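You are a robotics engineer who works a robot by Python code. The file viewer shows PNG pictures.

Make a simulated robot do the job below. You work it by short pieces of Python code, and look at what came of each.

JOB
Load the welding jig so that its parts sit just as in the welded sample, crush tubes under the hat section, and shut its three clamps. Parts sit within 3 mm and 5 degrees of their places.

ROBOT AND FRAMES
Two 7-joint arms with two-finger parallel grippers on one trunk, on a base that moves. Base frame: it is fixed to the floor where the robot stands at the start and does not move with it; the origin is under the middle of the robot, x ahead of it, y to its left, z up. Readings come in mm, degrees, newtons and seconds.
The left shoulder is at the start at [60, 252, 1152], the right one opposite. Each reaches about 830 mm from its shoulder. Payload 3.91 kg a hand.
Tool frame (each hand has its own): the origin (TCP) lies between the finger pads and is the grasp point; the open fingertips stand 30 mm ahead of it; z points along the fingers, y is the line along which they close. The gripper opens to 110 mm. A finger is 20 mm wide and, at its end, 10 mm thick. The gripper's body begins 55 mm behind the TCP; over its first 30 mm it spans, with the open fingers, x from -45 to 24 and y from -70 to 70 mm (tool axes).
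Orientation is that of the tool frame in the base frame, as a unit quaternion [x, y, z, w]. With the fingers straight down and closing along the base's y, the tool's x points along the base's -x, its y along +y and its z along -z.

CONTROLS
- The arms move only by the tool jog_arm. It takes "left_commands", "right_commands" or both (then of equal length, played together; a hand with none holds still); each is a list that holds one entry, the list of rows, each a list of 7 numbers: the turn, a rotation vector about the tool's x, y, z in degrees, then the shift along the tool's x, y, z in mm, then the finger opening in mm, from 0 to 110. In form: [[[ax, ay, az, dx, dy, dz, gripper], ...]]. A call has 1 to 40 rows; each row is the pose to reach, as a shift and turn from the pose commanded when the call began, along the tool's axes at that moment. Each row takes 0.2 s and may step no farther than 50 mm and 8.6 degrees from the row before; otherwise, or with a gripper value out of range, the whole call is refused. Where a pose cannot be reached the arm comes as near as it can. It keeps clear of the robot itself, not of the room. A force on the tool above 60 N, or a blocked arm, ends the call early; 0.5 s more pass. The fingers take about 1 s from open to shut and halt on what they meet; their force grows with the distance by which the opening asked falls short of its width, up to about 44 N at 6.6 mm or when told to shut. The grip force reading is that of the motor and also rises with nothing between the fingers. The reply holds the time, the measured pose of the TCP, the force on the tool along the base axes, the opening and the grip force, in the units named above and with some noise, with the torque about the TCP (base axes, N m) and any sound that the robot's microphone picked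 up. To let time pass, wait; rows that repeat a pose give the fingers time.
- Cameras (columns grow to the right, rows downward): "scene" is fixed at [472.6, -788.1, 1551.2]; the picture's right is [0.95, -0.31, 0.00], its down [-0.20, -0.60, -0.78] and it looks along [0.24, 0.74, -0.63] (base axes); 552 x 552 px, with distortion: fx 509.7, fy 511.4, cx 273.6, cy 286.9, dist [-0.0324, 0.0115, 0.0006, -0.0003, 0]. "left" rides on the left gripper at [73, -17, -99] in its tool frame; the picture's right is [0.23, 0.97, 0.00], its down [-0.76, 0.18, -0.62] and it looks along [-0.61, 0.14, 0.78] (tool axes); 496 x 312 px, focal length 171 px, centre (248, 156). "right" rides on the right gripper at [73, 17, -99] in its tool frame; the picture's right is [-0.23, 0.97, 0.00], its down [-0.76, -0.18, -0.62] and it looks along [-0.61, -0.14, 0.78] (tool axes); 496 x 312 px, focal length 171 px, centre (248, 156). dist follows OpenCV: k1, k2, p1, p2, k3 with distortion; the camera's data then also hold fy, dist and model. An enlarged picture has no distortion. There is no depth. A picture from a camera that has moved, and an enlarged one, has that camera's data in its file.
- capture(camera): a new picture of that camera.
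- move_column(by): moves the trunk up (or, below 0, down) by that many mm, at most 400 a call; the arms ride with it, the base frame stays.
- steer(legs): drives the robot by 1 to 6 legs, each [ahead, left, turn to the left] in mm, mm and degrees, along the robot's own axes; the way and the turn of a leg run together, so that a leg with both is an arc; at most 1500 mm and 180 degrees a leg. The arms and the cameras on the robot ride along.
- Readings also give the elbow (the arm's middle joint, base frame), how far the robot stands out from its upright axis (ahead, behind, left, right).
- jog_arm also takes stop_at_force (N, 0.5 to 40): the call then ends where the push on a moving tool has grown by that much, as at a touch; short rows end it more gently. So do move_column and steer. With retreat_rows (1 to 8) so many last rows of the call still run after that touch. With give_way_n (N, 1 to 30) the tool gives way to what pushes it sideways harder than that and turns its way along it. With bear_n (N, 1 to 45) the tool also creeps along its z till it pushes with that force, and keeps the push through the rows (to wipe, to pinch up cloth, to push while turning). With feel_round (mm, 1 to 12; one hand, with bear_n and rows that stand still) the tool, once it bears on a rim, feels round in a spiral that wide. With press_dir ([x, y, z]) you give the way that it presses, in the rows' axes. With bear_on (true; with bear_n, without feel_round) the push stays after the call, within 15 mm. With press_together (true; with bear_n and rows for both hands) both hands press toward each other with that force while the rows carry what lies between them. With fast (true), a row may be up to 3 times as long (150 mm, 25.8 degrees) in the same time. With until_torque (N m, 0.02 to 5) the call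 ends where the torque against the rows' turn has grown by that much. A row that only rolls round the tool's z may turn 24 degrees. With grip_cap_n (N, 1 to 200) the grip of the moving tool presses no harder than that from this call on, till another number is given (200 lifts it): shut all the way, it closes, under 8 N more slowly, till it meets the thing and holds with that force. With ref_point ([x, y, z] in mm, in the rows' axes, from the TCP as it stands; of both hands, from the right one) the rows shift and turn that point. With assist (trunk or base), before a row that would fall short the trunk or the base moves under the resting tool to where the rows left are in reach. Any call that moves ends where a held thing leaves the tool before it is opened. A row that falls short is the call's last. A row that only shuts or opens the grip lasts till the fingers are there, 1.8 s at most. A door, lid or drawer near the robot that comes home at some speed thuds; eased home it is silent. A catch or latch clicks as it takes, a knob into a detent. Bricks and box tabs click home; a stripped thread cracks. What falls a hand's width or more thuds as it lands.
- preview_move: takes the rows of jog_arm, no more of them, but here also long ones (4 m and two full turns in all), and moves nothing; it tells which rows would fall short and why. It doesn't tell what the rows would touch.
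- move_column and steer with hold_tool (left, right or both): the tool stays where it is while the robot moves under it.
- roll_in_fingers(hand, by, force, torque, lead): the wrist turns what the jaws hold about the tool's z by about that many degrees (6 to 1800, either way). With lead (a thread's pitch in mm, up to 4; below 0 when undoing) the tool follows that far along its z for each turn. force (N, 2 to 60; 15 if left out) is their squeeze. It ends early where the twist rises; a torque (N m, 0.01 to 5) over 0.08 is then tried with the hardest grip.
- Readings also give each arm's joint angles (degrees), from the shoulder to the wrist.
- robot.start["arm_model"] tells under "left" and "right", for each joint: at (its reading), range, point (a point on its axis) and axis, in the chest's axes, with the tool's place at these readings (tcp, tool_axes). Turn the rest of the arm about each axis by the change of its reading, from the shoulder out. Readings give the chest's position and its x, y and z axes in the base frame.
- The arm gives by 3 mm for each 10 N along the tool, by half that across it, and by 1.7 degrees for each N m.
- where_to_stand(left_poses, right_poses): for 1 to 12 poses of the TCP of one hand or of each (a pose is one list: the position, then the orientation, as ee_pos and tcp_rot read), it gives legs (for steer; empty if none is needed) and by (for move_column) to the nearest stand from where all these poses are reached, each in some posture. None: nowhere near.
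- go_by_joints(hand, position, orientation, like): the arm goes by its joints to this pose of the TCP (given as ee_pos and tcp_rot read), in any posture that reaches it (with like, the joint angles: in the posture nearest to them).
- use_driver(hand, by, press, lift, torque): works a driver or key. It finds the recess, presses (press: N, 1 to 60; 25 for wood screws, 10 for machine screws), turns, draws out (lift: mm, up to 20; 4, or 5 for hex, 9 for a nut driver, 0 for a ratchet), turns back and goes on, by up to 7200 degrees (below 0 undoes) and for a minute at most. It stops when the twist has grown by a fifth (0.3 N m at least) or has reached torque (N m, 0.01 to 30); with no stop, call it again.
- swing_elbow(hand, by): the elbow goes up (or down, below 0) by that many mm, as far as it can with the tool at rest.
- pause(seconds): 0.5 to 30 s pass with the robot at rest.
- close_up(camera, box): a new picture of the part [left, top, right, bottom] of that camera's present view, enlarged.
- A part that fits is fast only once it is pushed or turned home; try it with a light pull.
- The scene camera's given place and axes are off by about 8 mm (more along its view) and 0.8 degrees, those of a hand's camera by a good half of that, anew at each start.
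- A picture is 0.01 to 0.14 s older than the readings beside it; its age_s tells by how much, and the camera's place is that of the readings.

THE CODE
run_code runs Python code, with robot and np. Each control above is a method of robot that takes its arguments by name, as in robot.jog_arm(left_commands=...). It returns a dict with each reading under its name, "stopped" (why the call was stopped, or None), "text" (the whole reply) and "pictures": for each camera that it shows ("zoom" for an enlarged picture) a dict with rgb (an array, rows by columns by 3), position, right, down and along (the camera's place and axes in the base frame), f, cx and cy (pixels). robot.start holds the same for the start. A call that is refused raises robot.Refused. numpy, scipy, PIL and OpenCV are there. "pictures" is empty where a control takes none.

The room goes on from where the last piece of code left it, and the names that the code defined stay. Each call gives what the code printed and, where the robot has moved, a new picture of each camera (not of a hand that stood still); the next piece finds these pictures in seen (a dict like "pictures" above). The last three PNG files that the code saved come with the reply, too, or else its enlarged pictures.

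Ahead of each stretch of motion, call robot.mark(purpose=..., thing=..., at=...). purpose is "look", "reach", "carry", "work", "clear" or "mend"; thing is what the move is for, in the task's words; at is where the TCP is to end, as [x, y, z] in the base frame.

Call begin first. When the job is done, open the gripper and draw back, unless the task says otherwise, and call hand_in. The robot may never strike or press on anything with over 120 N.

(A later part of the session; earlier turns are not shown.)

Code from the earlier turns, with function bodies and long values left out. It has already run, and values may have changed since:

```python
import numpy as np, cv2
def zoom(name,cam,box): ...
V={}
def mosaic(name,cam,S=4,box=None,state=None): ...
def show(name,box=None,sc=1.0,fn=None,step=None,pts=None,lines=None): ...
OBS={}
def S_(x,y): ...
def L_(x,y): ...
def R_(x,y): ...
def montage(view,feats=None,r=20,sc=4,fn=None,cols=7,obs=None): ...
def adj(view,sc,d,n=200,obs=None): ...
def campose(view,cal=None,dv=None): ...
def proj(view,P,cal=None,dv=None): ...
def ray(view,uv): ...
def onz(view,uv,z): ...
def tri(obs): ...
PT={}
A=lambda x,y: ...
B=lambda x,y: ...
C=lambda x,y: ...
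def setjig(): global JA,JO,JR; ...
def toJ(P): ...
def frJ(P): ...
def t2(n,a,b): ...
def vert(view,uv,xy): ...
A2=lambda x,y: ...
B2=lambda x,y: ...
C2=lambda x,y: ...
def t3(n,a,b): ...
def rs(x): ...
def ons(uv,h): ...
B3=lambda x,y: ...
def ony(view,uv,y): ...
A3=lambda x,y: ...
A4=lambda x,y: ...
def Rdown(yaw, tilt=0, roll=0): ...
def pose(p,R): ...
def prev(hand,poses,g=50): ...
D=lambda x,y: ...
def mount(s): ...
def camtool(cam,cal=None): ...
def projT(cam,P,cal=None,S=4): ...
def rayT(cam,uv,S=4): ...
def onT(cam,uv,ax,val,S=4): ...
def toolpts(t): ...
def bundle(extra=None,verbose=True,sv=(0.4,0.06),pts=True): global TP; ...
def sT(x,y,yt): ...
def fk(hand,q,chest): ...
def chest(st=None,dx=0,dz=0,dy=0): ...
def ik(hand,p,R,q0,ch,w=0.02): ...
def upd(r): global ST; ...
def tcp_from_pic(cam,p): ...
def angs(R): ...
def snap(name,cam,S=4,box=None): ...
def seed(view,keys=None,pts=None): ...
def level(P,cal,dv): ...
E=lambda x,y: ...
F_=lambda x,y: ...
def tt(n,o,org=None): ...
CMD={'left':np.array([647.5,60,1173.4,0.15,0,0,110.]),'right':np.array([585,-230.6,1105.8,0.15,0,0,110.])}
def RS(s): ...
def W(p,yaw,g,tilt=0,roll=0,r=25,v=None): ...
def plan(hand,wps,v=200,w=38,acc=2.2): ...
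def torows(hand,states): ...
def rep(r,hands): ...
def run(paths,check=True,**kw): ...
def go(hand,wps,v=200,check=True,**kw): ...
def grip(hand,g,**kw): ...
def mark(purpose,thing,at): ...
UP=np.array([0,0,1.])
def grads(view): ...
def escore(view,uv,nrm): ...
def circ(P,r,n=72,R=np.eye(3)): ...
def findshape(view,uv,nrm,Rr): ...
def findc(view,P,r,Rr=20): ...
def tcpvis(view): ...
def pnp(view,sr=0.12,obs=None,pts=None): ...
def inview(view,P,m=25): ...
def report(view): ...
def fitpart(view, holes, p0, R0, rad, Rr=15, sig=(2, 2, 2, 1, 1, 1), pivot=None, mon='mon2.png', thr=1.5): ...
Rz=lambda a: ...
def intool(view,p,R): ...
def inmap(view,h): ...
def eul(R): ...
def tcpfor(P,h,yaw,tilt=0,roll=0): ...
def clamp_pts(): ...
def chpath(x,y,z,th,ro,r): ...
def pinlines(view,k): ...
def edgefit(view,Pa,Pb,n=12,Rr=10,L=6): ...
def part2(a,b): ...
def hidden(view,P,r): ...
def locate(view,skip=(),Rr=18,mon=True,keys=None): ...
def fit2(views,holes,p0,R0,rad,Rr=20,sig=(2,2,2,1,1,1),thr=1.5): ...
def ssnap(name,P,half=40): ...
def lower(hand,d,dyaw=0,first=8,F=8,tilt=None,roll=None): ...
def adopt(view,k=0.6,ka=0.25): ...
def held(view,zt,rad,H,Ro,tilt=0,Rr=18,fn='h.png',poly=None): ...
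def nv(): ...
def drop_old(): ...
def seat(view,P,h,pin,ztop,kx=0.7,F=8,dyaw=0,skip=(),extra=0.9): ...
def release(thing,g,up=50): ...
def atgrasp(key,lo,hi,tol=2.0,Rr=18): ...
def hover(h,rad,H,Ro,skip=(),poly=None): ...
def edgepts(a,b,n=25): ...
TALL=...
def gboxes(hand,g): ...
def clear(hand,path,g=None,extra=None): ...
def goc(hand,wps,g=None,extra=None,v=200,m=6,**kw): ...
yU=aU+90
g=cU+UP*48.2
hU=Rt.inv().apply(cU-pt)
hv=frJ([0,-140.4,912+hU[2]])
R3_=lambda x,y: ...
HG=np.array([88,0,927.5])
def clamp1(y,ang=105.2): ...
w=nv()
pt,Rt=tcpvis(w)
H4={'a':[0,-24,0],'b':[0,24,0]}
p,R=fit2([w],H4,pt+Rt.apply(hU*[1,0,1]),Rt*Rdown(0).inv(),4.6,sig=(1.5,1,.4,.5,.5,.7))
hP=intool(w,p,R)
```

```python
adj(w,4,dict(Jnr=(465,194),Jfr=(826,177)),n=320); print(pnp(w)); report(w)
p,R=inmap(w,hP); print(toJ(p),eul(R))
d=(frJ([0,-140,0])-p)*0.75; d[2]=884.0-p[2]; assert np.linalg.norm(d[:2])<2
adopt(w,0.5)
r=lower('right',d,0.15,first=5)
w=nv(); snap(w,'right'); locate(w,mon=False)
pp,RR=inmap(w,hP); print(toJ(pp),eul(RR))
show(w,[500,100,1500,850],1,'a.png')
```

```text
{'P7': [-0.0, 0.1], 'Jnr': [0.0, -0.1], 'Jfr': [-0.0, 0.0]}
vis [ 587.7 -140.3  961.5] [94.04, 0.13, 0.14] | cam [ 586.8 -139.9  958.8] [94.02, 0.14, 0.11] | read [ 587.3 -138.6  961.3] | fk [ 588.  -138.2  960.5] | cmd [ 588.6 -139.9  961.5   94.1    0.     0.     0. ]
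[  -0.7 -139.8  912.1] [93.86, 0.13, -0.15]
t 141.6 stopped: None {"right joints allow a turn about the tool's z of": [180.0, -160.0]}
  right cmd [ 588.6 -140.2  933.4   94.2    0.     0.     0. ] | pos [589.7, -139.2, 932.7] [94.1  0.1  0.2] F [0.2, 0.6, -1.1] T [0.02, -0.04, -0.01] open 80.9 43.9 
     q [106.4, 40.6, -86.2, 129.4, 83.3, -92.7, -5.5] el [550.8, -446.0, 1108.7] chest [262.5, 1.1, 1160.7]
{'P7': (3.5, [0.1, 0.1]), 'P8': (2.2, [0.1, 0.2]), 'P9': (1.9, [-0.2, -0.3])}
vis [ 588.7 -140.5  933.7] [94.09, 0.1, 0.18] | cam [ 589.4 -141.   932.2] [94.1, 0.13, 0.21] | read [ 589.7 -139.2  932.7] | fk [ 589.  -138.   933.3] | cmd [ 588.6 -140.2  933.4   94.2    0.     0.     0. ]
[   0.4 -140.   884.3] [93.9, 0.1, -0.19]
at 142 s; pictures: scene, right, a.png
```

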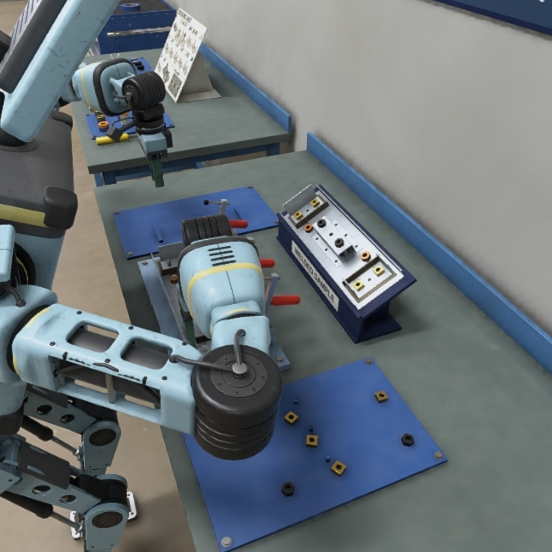

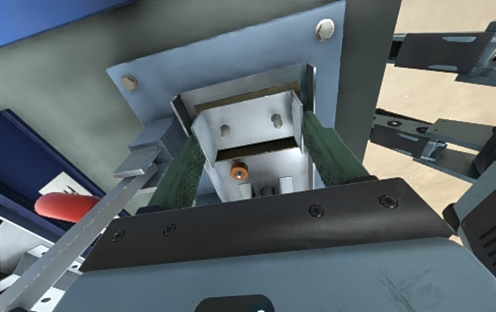

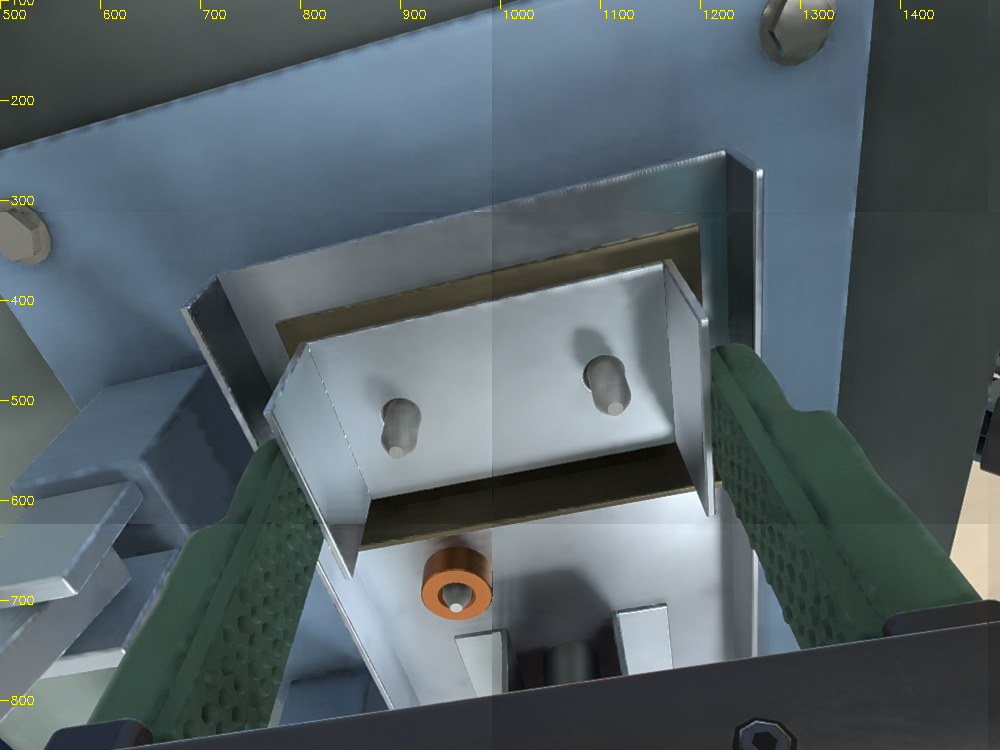

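```python
def polyang(view,P,n,af,rng=None):
    best=[]
    for a in (np.arange(0,360/n,0.25) if rng is None else rng):
        sc=-1
        for A_ in(af-.3,af,af+.3):
            U=[];N=[]
            for i in range(n):
                R_=Rz(a+i*360/n).as_matrix(); hl=A_/2*np.tan(np.pi/n)*.85
                uv=proj(view,P+np.array([[t,A_/2,0] for t in np.linspace(-hl,hl,14)])@R_.T); t=uv[-1]-uv[0]; t/=np.linalg.norm(t); U.append(uv); N.append(np.tile([t[1],-t[0]],(14,1)))
            sc=max(sc,float(escore(view,np.vstack(U)[None],np.vstack(N)[None])[0]))
        best.append((sc,a))
    return max(best)
ANG={}
for k in('Q1','Q2','Q3','Q4','X1','X2'):
    s_,ANG[k]=polyang('S0',onz('S0',OBS['S0'][k],PT[k][2]),4 if k[0]=='Q' else 6,16.8 if k[0]=='Q' else 17.4); print(k,PT[k],ANG[k],round(s_,1))
TALL['U']=frJ(np.array(edgepts([-40,-162,915],[-40,-118,915])+edgepts([40,-162,915],[40,-118,915])))
TALL['pegs']=np.array([frJ([89.5,y,865])+[3*np.cos(a),3*np.sin(a),0] for y in(-289.7,-350.1,-410.5) for a in np.arange(8)*np.pi/4])
print([toJ(tri([('S0',A2(*a)),('L0',B2(*b))])) for a,b in(((625,206),(914,778)),((722,379),(703,751)),((829,573),(487,721)))])
def nutgrasp(key,yaw,tilt,xo=0):
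    R=Rdown(yaw,tilt); t=np.radians(abs(tilt)); z=857.1+0.7+31.5*np.cos(t)+9*np.sin(t)
    c=PT[key]-UP*4.3; zt=(z-c[2]-xo*np.sin(t))/np.cos(t)
    return c-R.apply([xo,0,zt])
y3=ANG['Q3']+90; TI=-22
g=nutgrasp('Q3',y3,TI,1.5); h=Rdown(y3,TI).inv().apply(PT['Q3']-g); print(g,h)
sv=CMD['right'].copy(); CMD['right'][6]=87; s=CMD['right']
wp1=[W(s[:3]+UP*30+[-1,0,0],JA+90,87,r=10),W(frJ([2,-245,962]),JA+96,66,tilt=-6,r=50),W(g+UP*45,y3,27,tilt=TI,r=24),W(g,y3,26,tilt=TI,v=80)]
p1=plan('right',wp1); clear('right',p1); print(robot.preview_move(right_commands=[torows('right',p1)])['text'])
CMD['right']=p1[-1].copy(); CMD['right'][6]=0
hv=tcpfor(PT['P2']+UP*(6+8.6),h,JA+90,TI); en=tcpfor([*PT['P2'][:2],893.6],h,JA+90,TI)
wp2=[W(g+UP*66,y3,0,tilt=TI,r=30),W(frJ([-2,-235,974]),JA+94,0,tilt=TI,r=55),W(frJ([-2,85,974]),JA+90,0,tilt=TI,r=25),W(hv+UP*8,JA+90,0,tilt=TI,r=8,v=110),W(hv,JA+90,0,tilt=TI,v=60)]
p2=plan('right',wp2); clear('right',p2,17)
CMD['right']=p2[-1].copy(); clear('right',plan('right',[W(en,JA+90,23,tilt=TI)]),23)
CMD['right']=sv
```

```text
Q1 [ 669.2 -313.8  865.8] 28.75 3.3
Q2 [ 685.6 -365.1  865.7] 64.25 3.5
Q3 [ 706.6 -422.4  865.8] 34.25 3.3
Q4 [ 831.8 -320.3  865.8] 1.5 3.3
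X1 [ 622.9 -429.9  865.9] 52.5 3.0
X2 [ 831.6 -411.2  865.9] 20.5 3.0
[array([  89.7, -289.5,  864.9]), array([  89.8, -349.7,  865.5]), array([  89.5, -409.9,  865.5])]
[ 712.3 -430.7  890.4] [-0.1  0.  26.6]
clear {'clamps': (6.8, 'body', [-0.0, -141.0, 936.0]), 'pins': (19.7, 'f-', [-0.0, -141.0, 936.0]), 'flange': (5.0, 'f+', [-0.0, -141.0, 936.0]), 'lips': (19.9, 'f-', [-0.0, -141.0, 936.0]), 'U': (3.0, 'f-', [-0.0, -143.0, 947.0]), 'pegs': (11.3, 'f-', [102.0, -439.0, 890.0])}
every row is in reach
clear {'clamps': (7.3, 'body', [23.0, 128.0, 948.0]), 'pins': (12.1, 'f+', [24.0, 130.0, 940.0]), 'Lwall': (11.7, 'f+', [23.0, 128.0, 948.0]), 'flange': (13.6, 'f-', [24.0, 130.0, 940.0]), 'lips': (22.8, 'f-', [24.0, 130.0, 940.0]), 'hat': (29.9, 'f-', [-2.0, 53.0, 974.0]), 'pegs': (9.0, 'f-', [102.0, -439.0, 892.0])}
clear {'clamps': (8.8, 'body', [24.0, 130.0, 939.0]), 'pins': (11.5, 'f-', [24.0, 130.0, 918.0]), 'Lwall': (13.4, 'f+', [24.0, 130.0, 939.0]), 'flange': (7.9, 'f-', [24.0, 130.0, 927.0]), 'lips': (14.6, 'f-', [24.0, 130.0, 918.0])}
at 142 s; pictures: scene
```

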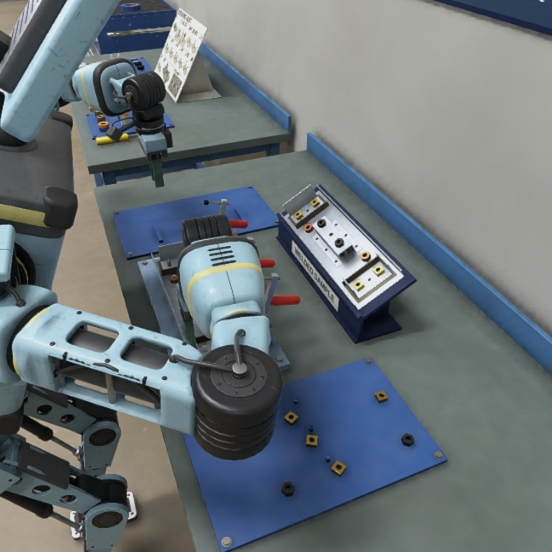

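```python
release('U bracket',87,30)
mark('reach','square nut',g)
goc('right',wp1)
h=atgrasp('Q3',12,19)
w=nv(); snap(w,'right'); locate(w,mon=False); P,h=held(w,h*[1,0,1],4.7,8.6,16.8/2**.5,poly=4)
```

```text
t 142.4 stopped: None {'left_mean force': [0.22, 0.17, 0.02], 'right_mean force': [-0.13, -0.17, -0.37], "right joints allow a turn about the tool's z of": [180.0, -160.0]}
  right cmd [ 588.6 -140.2  933.4   94.2    0.     0.    87. ] | pos [589.8, -139.2, 932.7] [94.1  0.1  0.2] F [0.4, 0.3, -0.2] T [-0.01, -0.02, -0.01] open 87.1 0.0 
     q [106.4, 40.6, -86.2, 129.4, 83.3, -92.7, -5.6] el [550.8, -446.0, 1108.7] chest [262.4, 1.1, 1160.7]
clear {'clamps': (6.8, 'body', [-0.0, -141.0, 936.0]), 'pins': (19.7, 'f-', [-0.0, -141.0, 936.0]), 'flange': (5.0, 'f+', [-0.0, -141.0, 936.0]), 'lips': (19.9, 'f-', [-0.0, -141.0, 936.0]), 'U': (3.0, 'f-', [-0.0, -143.0, 947.0]), 'pegs': (11.3, 'f-', [102.0, -439.0, 890.0])}
t 145.8 stopped: None {"right joints allow a turn about the tool's z of": [280.0, -60.0]}
  right cmd [ 712.3 -430.7  890.4  124.2  -22.     0.    26. ] | pos [710.0, -431.0, 890.3] [124.  -22.    0.1] F [0.6, 0.0, -0.3] T [0.03, 0.05, 0.01] open 25.9 0.0 
     q [98.9, 64.0, -80.8, 78.6, 104.8, -90.5, -110.6] el [447.3, -539.3, 1104.6] chest [260.6, 0.1, 1159.5]
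{'Q1': (4.2, [-0.1, -0.2]), 'Q2': (4.0, [0.2, -0.4]), 'Q3': (4.0, [-0.2, 0.3]), 'X1': (3.7, [0.1, -0.1]), 'Q4': (3.9, [-0.2, 0.1]), 'X2': (3.4, [0.0, 0.1])}
vis [ 712.  -432.2  890.6] [124.04, -22.02, 0.19] | cam [ 711.1 -431.7  889.8] [123.97, -22.12, 0.08] | read [ 710.  -431.   890.3] | fk [ 709.6 -431.1  890.2] | cmd [ 712.3 -430.7  890.4  124.2  -22.     0.    26. ]
part in tool [-1.  -0.9 27.2]
t 146.4 stopped: None {'left_mean force': [-0.16, 0.1, 0.09], 'right_mean force': [-0.01, -0.26, 0.1], "right joints allow a turn about the tool's z of": [280.0, -60.0]}
  right cmd [ 712.1 -431.5  890.5  124.2  -22.     0.     0. ] | pos [710.0, -431.0, 890.4] [124.1 -21.9   0.2] F [-0.3, 0.7, 1.3] T [0.01, 0.04, -0.03] open 15.6 44.0 
     q [98.9, 64.0, -80.8, 78.7, 104.8, -90.5, -110.6] el [447.3, -539.3, 1104.6] chest [260.5, 0.1, 1159.5]
{'X1': (3.7, [0.1, -0.2]), 'Q4': (3.9, [-0.1, -0.1]), 'X2': (3.3, [0.0, 0.2])}
vis [ 712.  -432.2  890.8] [124.04, -22.06, 0.21] | cam [ 711.1 -431.6  889.9] [123.97, -22.13, 0.09] | read [ 710.  -431.   890.4] | fk [ 709.4 -430.6  890.2] | cmd [ 712.1 -431.5  890.5  124.2  -22.     0.     0. ]
held score 3.9 r 4.61 tool [-0.8 -0.3 27.1] jig [  97.  -431.1  865.9]
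at 146 s; pictures: scene, right, h.png
```

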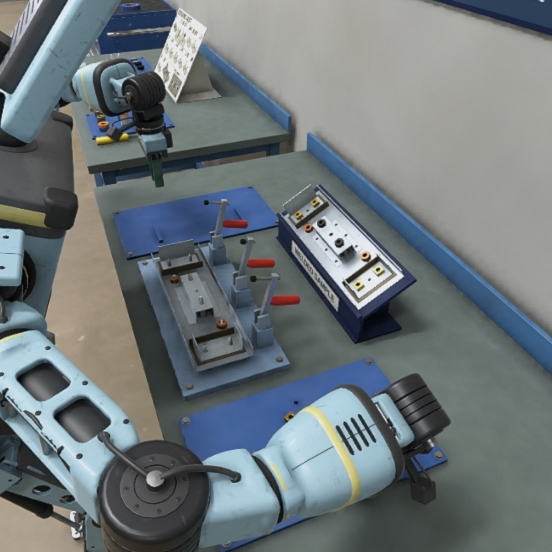

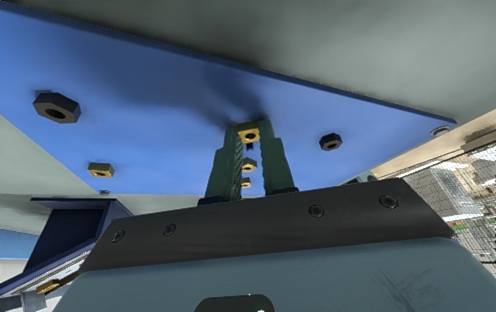

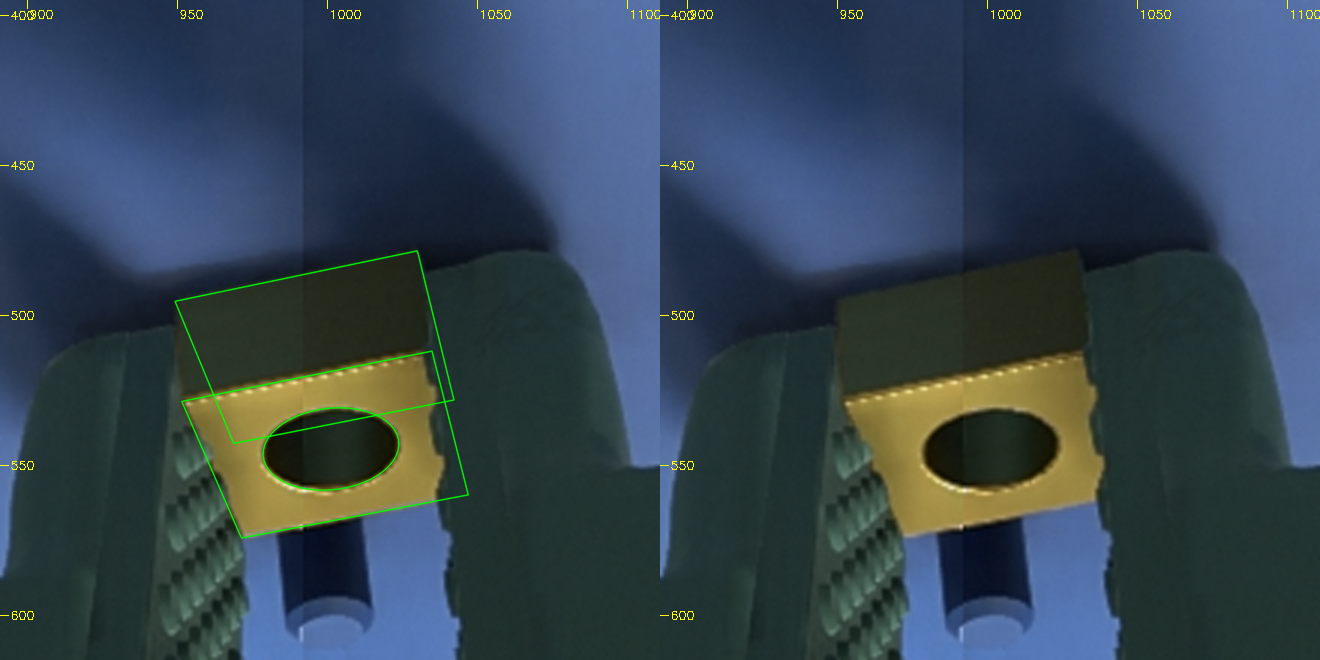

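```python
hv=tcpfor(PT['P2']+UP*(6+8.6),h,JA+90,TI); mark('carry','square nut',en)
goc('right',[W(g+UP*66,y3,0,tilt=TI,r=30),W(frJ([-2,-235,974]),JA+94,0,tilt=TI,r=55),W(frJ([-2,82,974]),JA+90,0,tilt=TI,r=25),W(hv+UP*7+JR@[-1,-1,0],JA+90,0,tilt=TI,r=8,v=110),W(hv,JA+90,0,tilt=TI,v=60)],g=17)
w,P,h=hover(h,4.7,8.6,16.8/2**.5,skip=['P2'],poly=4); montage(w,r=33,sc=2,cols=10,fn='mon.png')
```

```text
clear {'clamps': (9.3, 'body', [24.0, 129.0, 940.0]), 'pins': (12.3, 'f-', [24.0, 129.0, 940.0]), 'Lwall': (13.7, 'f+', [22.0, 127.0, 946.0]), 'flange': (13.9, 'f-', [24.0, 129.0, 940.0]), 'lips': (22.2, 'f-', [24.0, 129.0, 940.0]), 'hat': (29.7, 'f+', [-2.0, 58.0, 974.0]), 'pegs': (9.3, 'f-', [102.0, -440.0, 893.0])}
t 151.2 stopped: None {"right joints allow a turn about the tool's z of": [190.0, -170.0]}
  right cmd [592.9 130.6 940.2  94.1 -22.    0.    0. ] | pos [592.4, 132.0, 939.1] [ 94.1 -22.1  -0.3] F [-0.4, 0.1, -0.9] T [0.01, 0.02, 0.03] open 15.6 44.6 
     q [105.7, 4.3, -87.3, 102.5, 79.8, -71.9, 3.8] el [611.7, -244.6, 1092.9] chest [261.8, -0.5, 1161.1]
{'P1': (3.5, [-0.2, 0.1]), 'P3': (3.4, [0.1, -0.1])}
vis [592.2 131.1 938.1] [94.27, -22.07, -0.26] | cam [590.6 132.7 937.9] [94.31, -22.08, -0.27] | read [592.4 132.  939.1] | fk [592.2 132.4 938.8] | cmd [592.9 130.6 940.2  94.1 -22.    0.    0. ]
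held score 3.6 r 4.51 tool [-0.7 -0.2 27.1] jig [ 23.  140.5 913.2]
at 151 s; pictures: scene, right, h.png, a.png, mon.png
```

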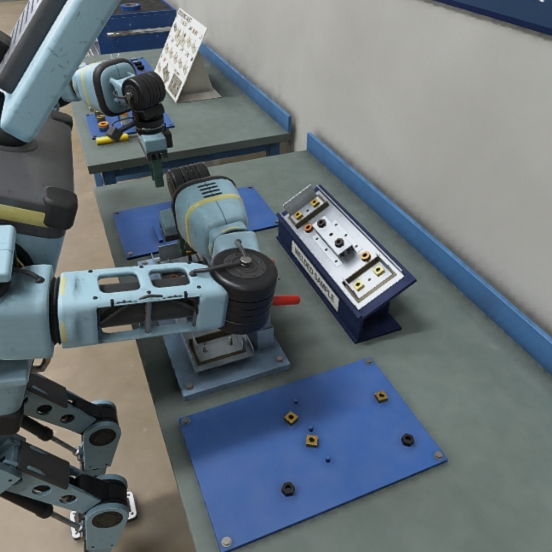

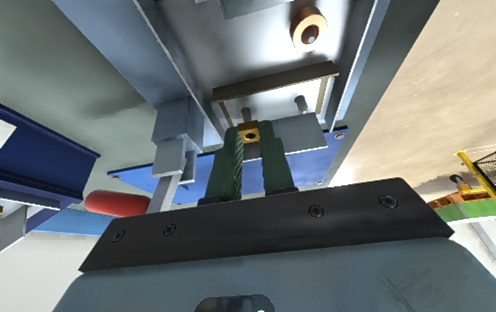

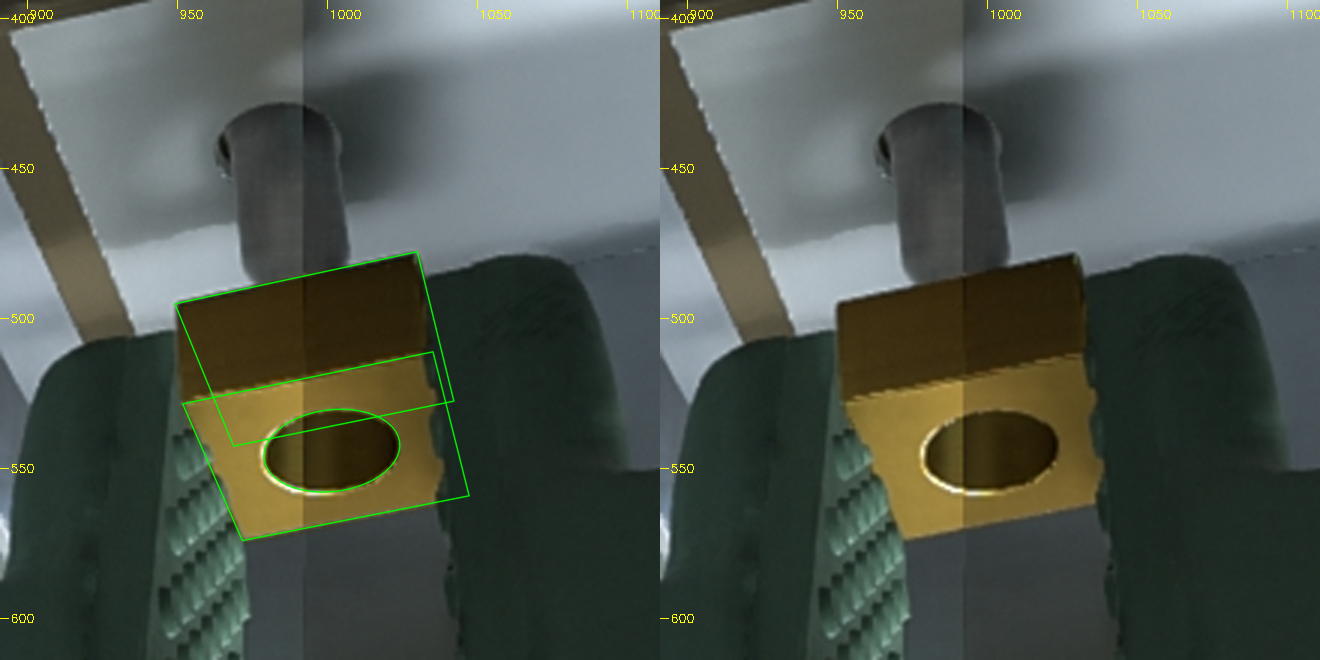

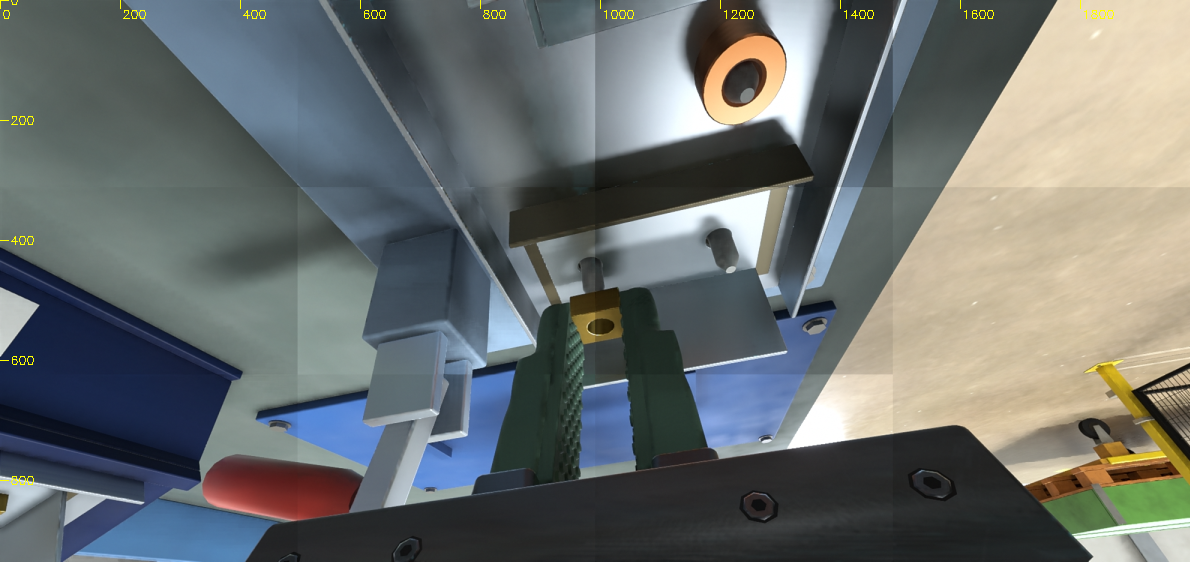

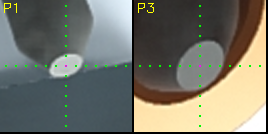

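```python
def seat(view,P,h,pin,ztop,kx=0.7,F=7,dyaw=0,skip=(),extra=0.8,first=4):
    adopt(view,0.6)
    d=(PT[pin]-P)*kx; d[2]=ztop-extra-P[2]; assert np.linalg.norm(d[:2])<2.5
    r=lower('right',d,dyaw,first=first,F=F)
    w=nv(); snap(w,'right'); locate(w,skip=skip,mon=False)
    pt,Rt=tcpvis(w); Q=pt+Rt.apply(h); print('part top now',toJ(Q),'want',toJ(PT[pin])[:2],ztop)
    show(w,[650,250,1350,750],1.5,'a.png'); drop_old()
    return w,Q,r
w,Q,r=seat(w,P,h,'P2',893.8,dyaw=-0.1)
```

```text
t 152.9 stopped: None {"right joints allow a turn about the tool's z of": [190.0, -170.0]}
  right cmd [593.2 130.7 918.7  94.1 -22.   -0.1   0. ] | pos [593.0, 131.4, 919.2] [ 93.9 -22.2  -0.1] F [-1.8, 0.2, 0.7] T [0.01, 0.05, 0.01] open 15.6 43.5 
     q [103.9, 4.6, -88.8, 102.1, 77.7, -70.5, 3.5] el [607.2, -246.8, 1084.3] chest [261.6, -0.2, 1161.1]
{'P1': (3.6, [0.0, -0.4]), 'P2': (3.8, [-0.1, 0.3]), 'P3': (3.2, [0.1, 0.1])}
vis [593.6 130.1 918.8] [93.96, -22.04, -0.13] | cam [594.8 129.9 918.1] [93.94, -22.05, -0.15] | read [593.  131.4 919.2] | fk [593.2 131.6 919.5] | cmd [593.2 130.7 918.7  94.1 -22.   -0.1   0. ]
part top now [ 24.5 139.3 893.9] want [ 24. 140.] 893.8
at 153 s; pictures: scene, right, a.png
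```

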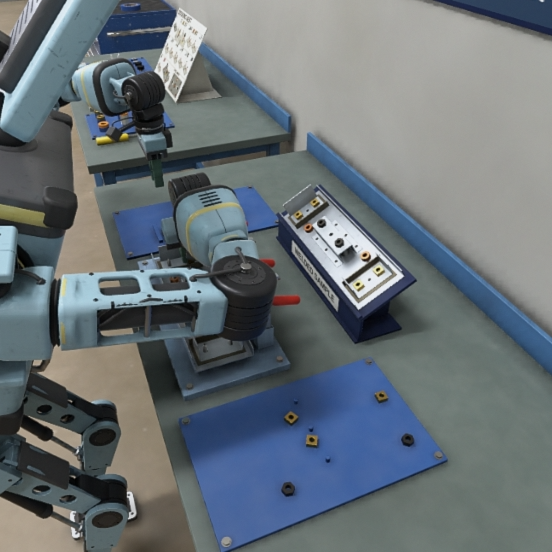

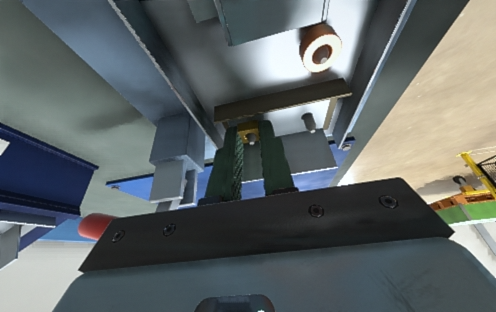

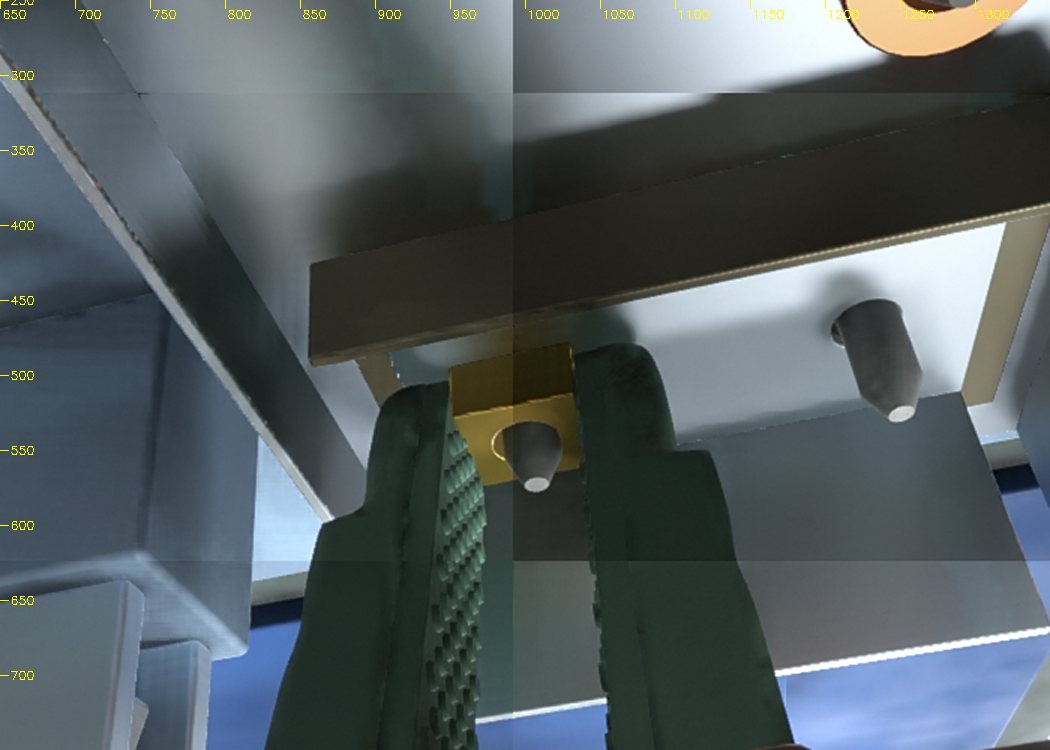

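```python
CMD['right'][:2]+=0.4*(tcpvis(w)[0][:2]-CMD['right'][:2])
release('square nut',24); s=CMD['right']
y2=ANG['Q2']+0.3; g=nutgrasp('Q2',y2,0); mark('reach','square nut',g)
goc('right',[W(s[:3]+RS(s).apply([0,0,-32]),JA+90,24,tilt=TI,r=12),W(frJ([4,85,976]),JA+90,25,tilt=-20,r=22),W(frJ([0,-235,972]),JA+78,26,tilt=-6,r=50),W(g+UP*50,y2,26,r=24),W(g,y2,26,v=80)])
h=atgrasp('Q2',12,19)
hv=tcpfor(PT['P1']+UP*(7+8.6),h*[1,0,1],JA+90); mark('carry','square nut',[*hv[:2],917.5])
goc('right',[W(g+UP*66,y2,0,r=30),W(frJ([-4,-235,974]),JA+76,0,r=55),W([*hv[:2],974],JA+90,0,r=20),W(hv,JA+90,0,v=100)],g=17)
w,P,h=hover(h,4.7,8.6,16.8/2**.5,skip=['P1'],poly=4); montage(w,r=33,sc=2,cols=10,fn='mon.png')
```

```text
t 153.7 stopped: None {'left_mean force': [0.2, -0.26, 0.13], 'right_mean force': [-0.67, 0.03, -0.21], "right joints allow a turn about the tool's z of": [190.0, -170.0]}
  right cmd [593.3 130.4 918.7  94.1 -22.   -0.1  24. ] | pos [593.1, 131.4, 919.2] [ 93.9 -22.2  -0.1] F [0.1, -0.5, -0.5] T [-0.01, 0.01, 0.0] open 23.5 0.1 
     q [105.0, 4.6, -89.8, 102.1, 78.4, -69.5, 3.8] el [609.9, -248.8, 1091.9] chest [262.9, 0.8, 1160.0]
clear {'clamps': (14.4, 'body', [1.0, -137.0, 973.0]), 'pins': (11.9, 'f+', [24.0, 126.0, 927.0]), 'Lwall': (22.1, 'f+', [24.0, 128.0, 921.0]), 'flange': (7.3, 'f-', [24.0, 128.0, 921.0]), 'lips': (13.3, 'f-', [23.0, 120.0, 938.0]), 'pegs': (13.8, 'f+', [81.0, -372.0, 896.0])}
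t 158.1 stopped: None {"right joints allow a turn about the tool's z of": [190.0, -150.0]}
  right cmd [ 685.6 -365.1  889.3   64.5    0.     0.    26. ] | pos [685.1, -363.7, 890.6] [64.4 -0.   0.2] F [1.1, 0.3, -0.2] T [0.02, -0.01, -0.02] open 26.8 0.2 
     q [106.0, 66.6, -90.6, 108.1, 83.4, -82.2, -22.3] el [438.4, -547.1, 1124.7] chest [263.1, 0.8, 1159.5]
{'Q2': (3.6, [-0.0, -0.1]), 'X2': (3.3, [-0.0, 0.1])}
vis [ 685.2 -365.   890.8] [64.41, -0.03, 0.18] | cam [ 684.  -364.8  889.3] [64.39, -0.01, 0.13] | read [ 685.1 -363.7  890.6] | fk [ 686.1 -362.7  890.4] | cmd [ 685.6 -365.1  889.3   64.5    0.     0.    26. ]
part in tool [-0.1 -0.3 25.1]
t 158.7 stopped: None {'left_mean force': [0.07, -0.24, 0.12], 'right_mean force': [-0.24, 0.13, -0.11], "right joints allow a turn about the tool's z of": [190.0, -150.0]}
  right cmd [ 685.4 -365.1  890.    64.5   -0.     0.     0. ] | pos [685.1, -363.6, 890.6] [64.4 -0.   0.2] F [0.5, 0.8, -0.1] T [0.02, 0.0, 0.03] open 16.2 43.7 
     q [106.0, 66.6, -90.6, 108.1, 83.3, -82.2, -22.3] el [438.4, -547.1, 1124.7] chest [263.1, 0.8, 1159.5]
clear {'clamps': (21.1, 'body', [-8.0, -157.0, 974.0]), 'pins': (12.5, 'f-', [-24.0, 140.0, 941.0]), 'Lwall': (11.2, 'f-', [-24.0, 140.0, 941.0]), 'flange': (15.4, 'f+', [-24.0, 140.0, 941.0]), 'lips': (22.0, 'f+', [-24.0, 140.0, 941.0]), 'U': (29.0, 'f+', [-11.0, -109.0, 974.0]), 'pegs': (11.6, 'f+', [80.0, -372.0, 896.0])}
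t 163.1 stopped: None {"right joints allow a turn about the tool's z of": [160.0, -180.0]}
  right cmd [544.6 137.9 941.4  94.1   0.    0.    0. ] | pos [546.1, 139.5, 940.7] [93.9 -0.2  0.3] F [-0.4, -0.2, -0.2] T [0.01, -0.01, -0.03] open 16.2 43.7 
     q [112.1, -10.0, -91.2, 96.1, 86.6, -89.6, 12.3] el [603.6, -163.4, 1135.7] chest [262.3, -0.7, 1161.4]
{'P2': (3.0, [0.1, 0.2]), 'P3': (2.5, [-0.1, -0.1])}
vis [545.9 138.6 941.4] [93.99, -0.14, 0.29] | cam [545.8 139.5 940.1] [93.94, -0.14, 0.27] | read [546.1 139.5 940.7] | fk [546.3 139.  941.2] | cmd [544.6 137.9 941.4  94.1   0.    0.    0. ]
held score 2.8 r 4.98 tool [-0.4 -0.5 25.1] jig [-22.1 140.8 916.4]
at 163 s; pictures: scene, right, h.png, a.png, mon.png
```

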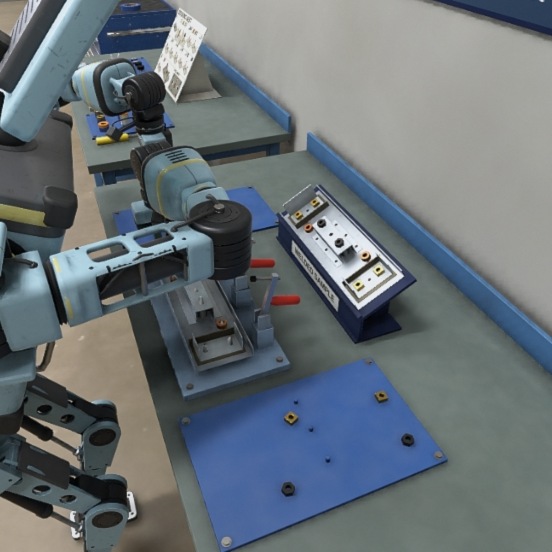

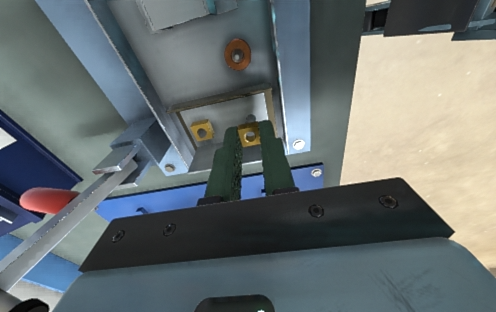

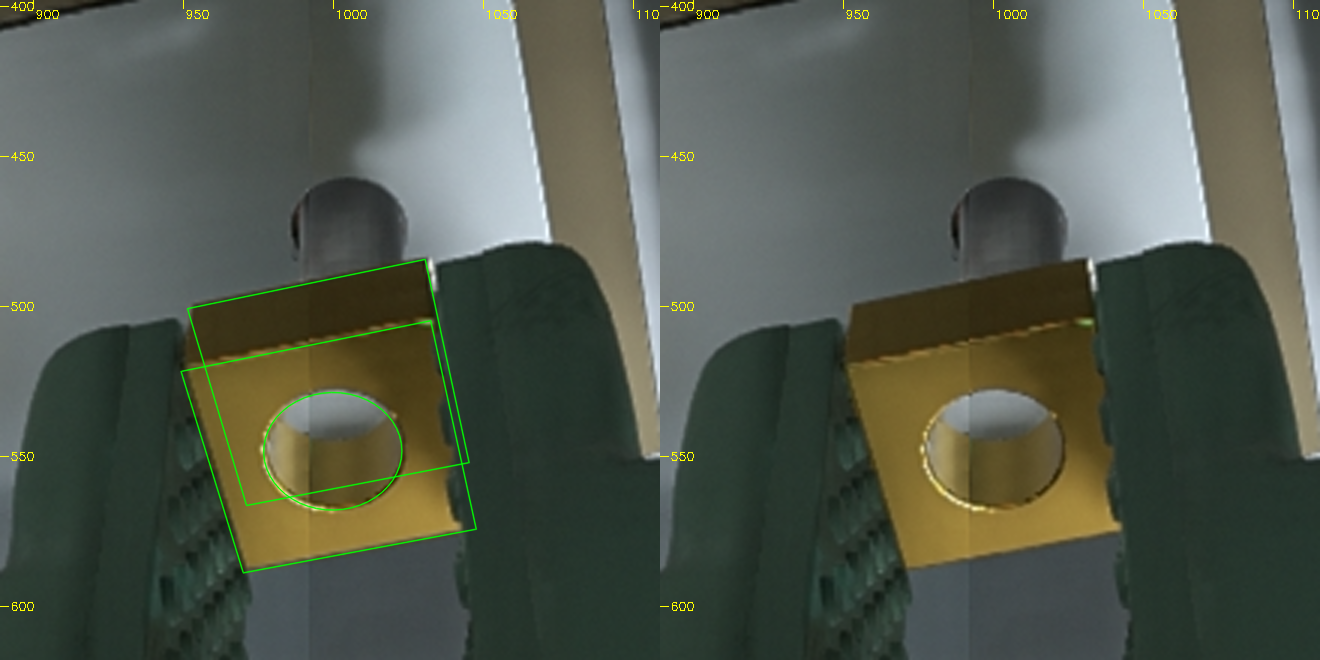

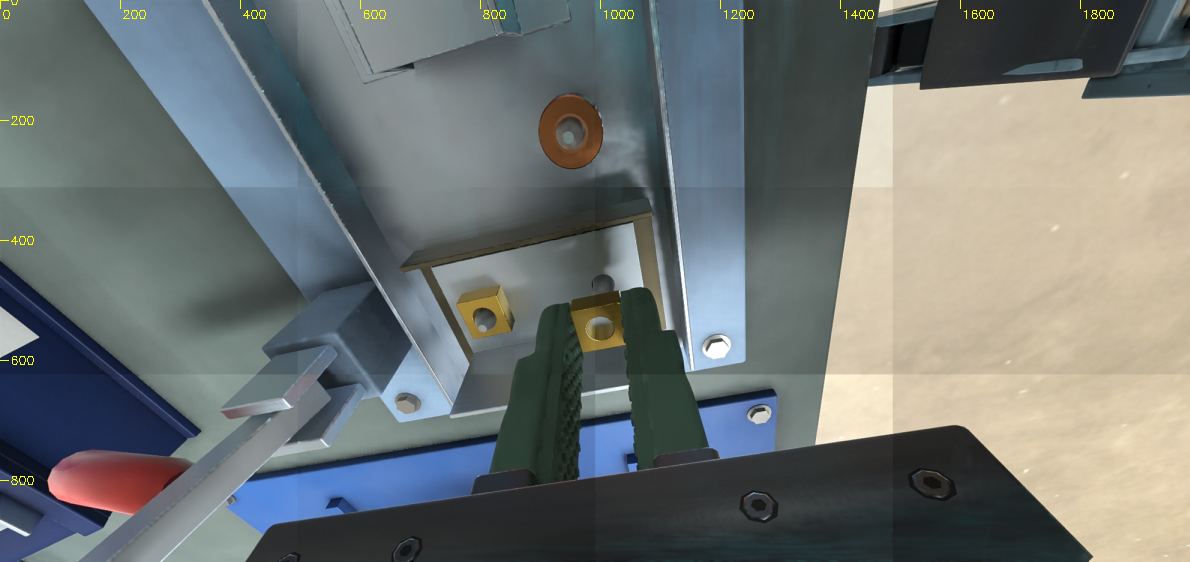

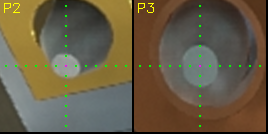

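```python
def nutcheck(view,pin,ztop,n,af,fn=None,sc=6):
    P0=np.array([*PT[pin][:2],ztop])
    def model(x):
        U=[];N=[]
        for i in range(n):
            R_=Rz(JA+x[2]+i*360/n).as_matrix(); hl=x[3]/2*np.tan(np.pi/n)*.85
            uv=proj(view,P0+[x[0],x[1],0]+np.array([[t,x[3]/2,0] for t in np.linspace(-hl,hl,20)])@R_.T); t=uv[-1]-uv[0]; t/=np.linalg.norm(t); U.append(uv); N.append(np.tile([t[1],-t[0]],(20,1)))
        return np.vstack(U),np.vstack(N)
    best=(-1,)
    for a in np.arange(-12,12.1,.5):
        for A_ in(af-.3,af,af+.3):
            U,N=model([0,0,a,A_]); o,s=findshape(view,U,N,7)
            if s>best[0]: best=(s,a,A_,o)
    s,a,A_,o=best; Pc=onz(view,proj(view,P0)+o,ztop); print(pin,view,'score',round(s,1),'angle',a,'af',round(A_,1),'off',toJ(Pc)-toJ(P0))
    u=proj(view,Pc); L=[proj(view,circ(Pc,A_/2/np.cos(np.pi/n),n,Rz(JA+a+(45 if n==4 else 0)).as_matrix())[list(range(n))+[0]])]
    if fn: show(view,[u[0]-70,u[1]-70,u[0]+70,u[1]+70],sc,fn,lines=L)
    return a
nutcheck(w,'P2',893.8,4,16.8,'a.png')
```

```text
P2 R29 score 2.6 angle 1.0 af 16.5 off [ 0.8 -0.7  0. ]
at 163 s; pictures: a.png
```

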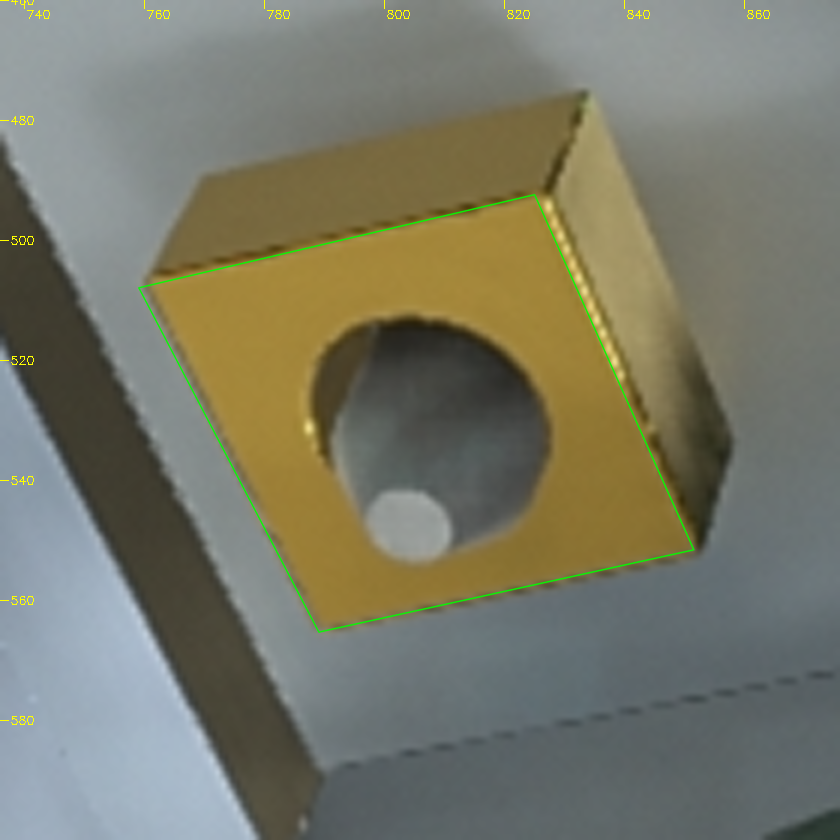

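```python
w,Q,r=seat(w,P,h,'P1',893.8,kx=0.72,first=5)
```

```text
t 165.0 stopped: None {"right joints allow a turn about the tool's z of": [160.0, -180.0]}
  right cmd [544.  137.6 918.   94.1  -0.    0.1   0. ] | pos [544.6, 139.1, 918.1] [93.9 -0.2  0.3] F [0.1, 0.4, 0.0] T [0.0, -0.01, 0.01] open 16.2 43.6 
     q [110.0, -9.9, -93.4, 96.2, 84.3, -88.0, 12.5] el [603.0, -163.4, 1120.1] chest [262.2, -0.7, 1161.4]
{'P1': (3.2, [0.2, -0.0]), 'P2': (3.1, [0.1, 0.1]), 'P3': (2.1, [-0.2, -0.1])}
vis [544.1 137.6 918.5] [93.99, -0.14, 0.24] | cam [544.  138.1 917.2] [93.92, -0.14, 0.22] | read [544.6 139.1 918.1] | fk [544.4 138.1 918.5] | cmd [544.  137.6 918.   94.1  -0.    0.1   0. ]
part top now [-24.  139.9 893.5] want [-24. 140.] 893.8
at 165 s; pictures: scene, right, a.png
```

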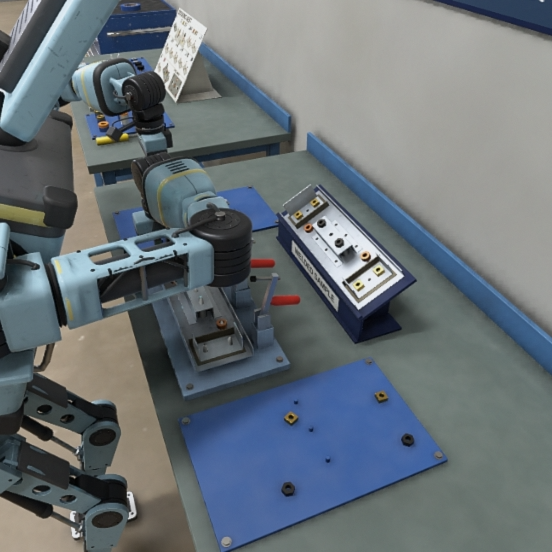

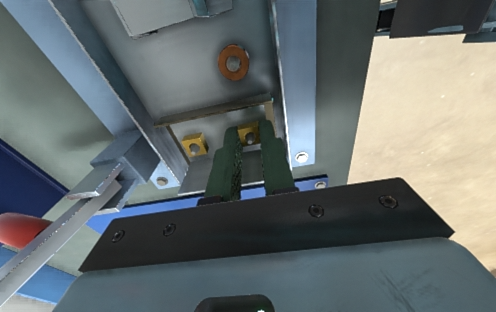

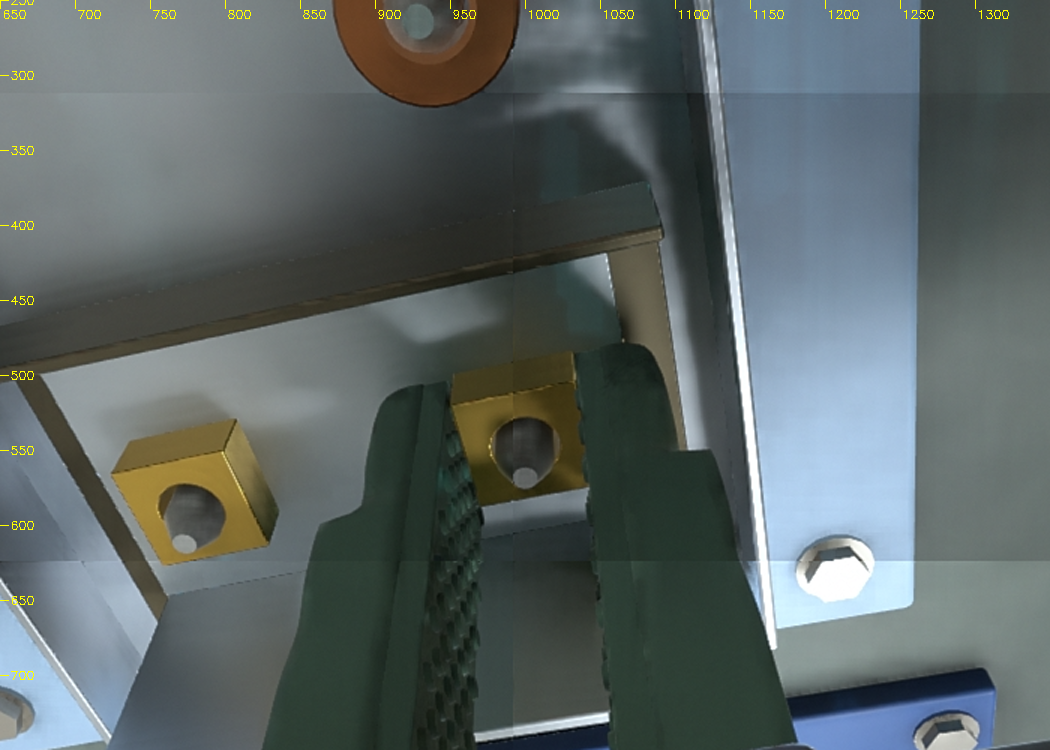

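```python
release('square nut',24); s=CMD['right']
yx=ANG['X2']+61; g=nutgrasp('X2',yx,0); mark('reach','hex nut',g)
goc('right',[W(s[:3]+UP*58,JA+90,24,r=22),W(frJ([-2,-250,974]),JA+83,27,r=55),W(g+UP*52,yx,28,r=25),W(g,yx,28,v=80)])
h=atgrasp('X2',12,19)
hv=tcpfor(PT['P4']+UP*(7+8.8),h*[1,0,1],JA+60); mark('carry','hex nut',[*hv[:2],944])
goc('right',[W(g+UP*62,yx,0,r=30),W(frJ([-6,-250,975]),JA+70,0,r=55),W([*hv[:2],982],JA+60,0,r=14),W(hv,JA+60,0,v=100)],g=17)
w,P,h=hover(h,4.7,8.8,17.3/3**.5,skip=['P4'],poly=6); montage(w,r=33,sc=2,cols=10,fn='mon.png')
```

```text
t 165.7 stopped: None {'left_mean force': [0.19, 0.18, -0.05], 'right_mean force': [0.12, -0.12, 0.18], "right joints allow a turn about the tool's z of": [160.0, -180.0]}
  right cmd [544.  137.6 918.   94.1  -0.    0.1  24. ] | pos [544.4, 139.3, 915.6] [93.9 -0.2  0.3] F [-0.6, -0.1, -1.1] T [-0.01, 0.02, -0.01] open 24.2 0.0 
     q [109.9, -9.9, -93.5, 96.1, 84.2, -87.9, 12.5] el [603.0, -163.4, 1120.1] chest [262.2, -0.7, 1161.4]
clear {'clamps': (21.5, 'body', [-7.0, -167.0, 974.0]), 'pins': (11.4, 'f-', [-25.0, 140.0, 920.0]), 'Lwall': (10.4, 'F+', [-25.0, 140.0, 920.0]), 'flange': (6.8, 'f+', [-25.0, 140.0, 920.0]), 'lips': (17.6, 'f-', [-25.0, 140.0, 927.0]), 'U': (28.8, 'f+', [-10.0, -118.0, 975.0])}
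t 171.0 stopped: None {"right joints allow a turn about the tool's z of": [230.0, -100.0]}
  right cmd [ 831.6 -411.2  889.3   81.5    0.     0.    28. ] | pos [831.2, -411.7, 891.0] [81.4  0.  -0.2] F [-0.1, 0.7, 0.1] T [0.02, 0.01, 0.03] open 27.2 0.2 
     q [107.1, 46.2, -88.2, 62.9, 86.8, -83.9, -64.4] el [532.3, -471.0, 1118.8] chest [262.2, -0.5, 1160.7]
{'Q1': (3.9, [0.0, 0.0]), 'X2': (2.9, [-0.1, -0.0])}
vis [ 830.7 -411.7  891.2] [81.38, -0.05, -0.2] | cam [ 830.2 -410.1  890.1] [81.37, -0.05, -0.19] | read [ 831.2 -411.7  891. ] | fk [ 830.8 -411.7  891.5] | cmd [ 831.6 -411.2  889.3   81.5    0.     0.    28. ]
part in tool [-0.7 -0.9 25.3]
t 171.5 stopped: None {'left_mean force': [-0.12, -0.17, 0.11], 'right_mean force': [-0.18, 0.25, -0.02], "right joints allow a turn about the tool's z of": [230.0, -100.0]}
  right cmd [ 831.2 -411.5  890.2   81.5   -0.    -0.1    0. ] | pos [831.2, -411.7, 890.5] [81.4  0.  -0.2] F [0.8, -0.2, -1.3] T [0.0, -0.02, 0.0] open 16.2 43.8 
     q [107.0, 46.2, -88.1, 63.0, 86.8, -83.8, -64.4] el [532.3, -471.0, 1118.8] chest [262.2, -0.5, 1160.7]
clear {'clamps': (16.2, 'body', [-4.0, -149.0, 977.0]), 'pins': (12.8, 'f+', [-0.0, 39.0, 968.0]), 'hat': (25.5, 'f-', [-0.0, 39.0, 968.0])}
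t 175.9 stopped: None {"right joints allow a turn about the tool's z of": [130.0, -210.0]}
  right cmd [575.4  39.4 968.   64.1   0.    0.    0. ] | pos [575.6, 40.8, 966.7] [64.2  0.1 -0.1] F [0.1, -0.8, -0.5] T [0.01, -0.01, 0.02] open 16.2 43.8 
     q [114.5, 7.4, -88.2, 110.3, 89.8, -92.1, 38.8] el [613.9, -265.4, 1147.8] chest [263.5, 0.2, 1159.6]
{'P1': (3.7, [0.1, -0.3]), 'P3': (3.4, [0.1, 0.1]), 'P5': (1.6, [-0.1, 0.4]), 'P6': (1.5, [-0.1, -0.1]), 'P7': (3.5, [0.1, -0.1])}
vis [575.   39.5 967.3] [64.21, 0.22, 0.02] | cam [576.8  40.2 966.1] [64.18, 0.17, 0.03] | read [575.6  40.8 966.7] | fk [576.1  40.9 966.6] | cmd [575.4  39.4 968.   64.1   0.    0.    0. ]
held score 3.2 r 4.61 tool [-0.8 -0.3 25.3] jig [ -0.1  40.  942. ]
at 176 s; pictures: scene, right, h.png, a.png, mon.png
```

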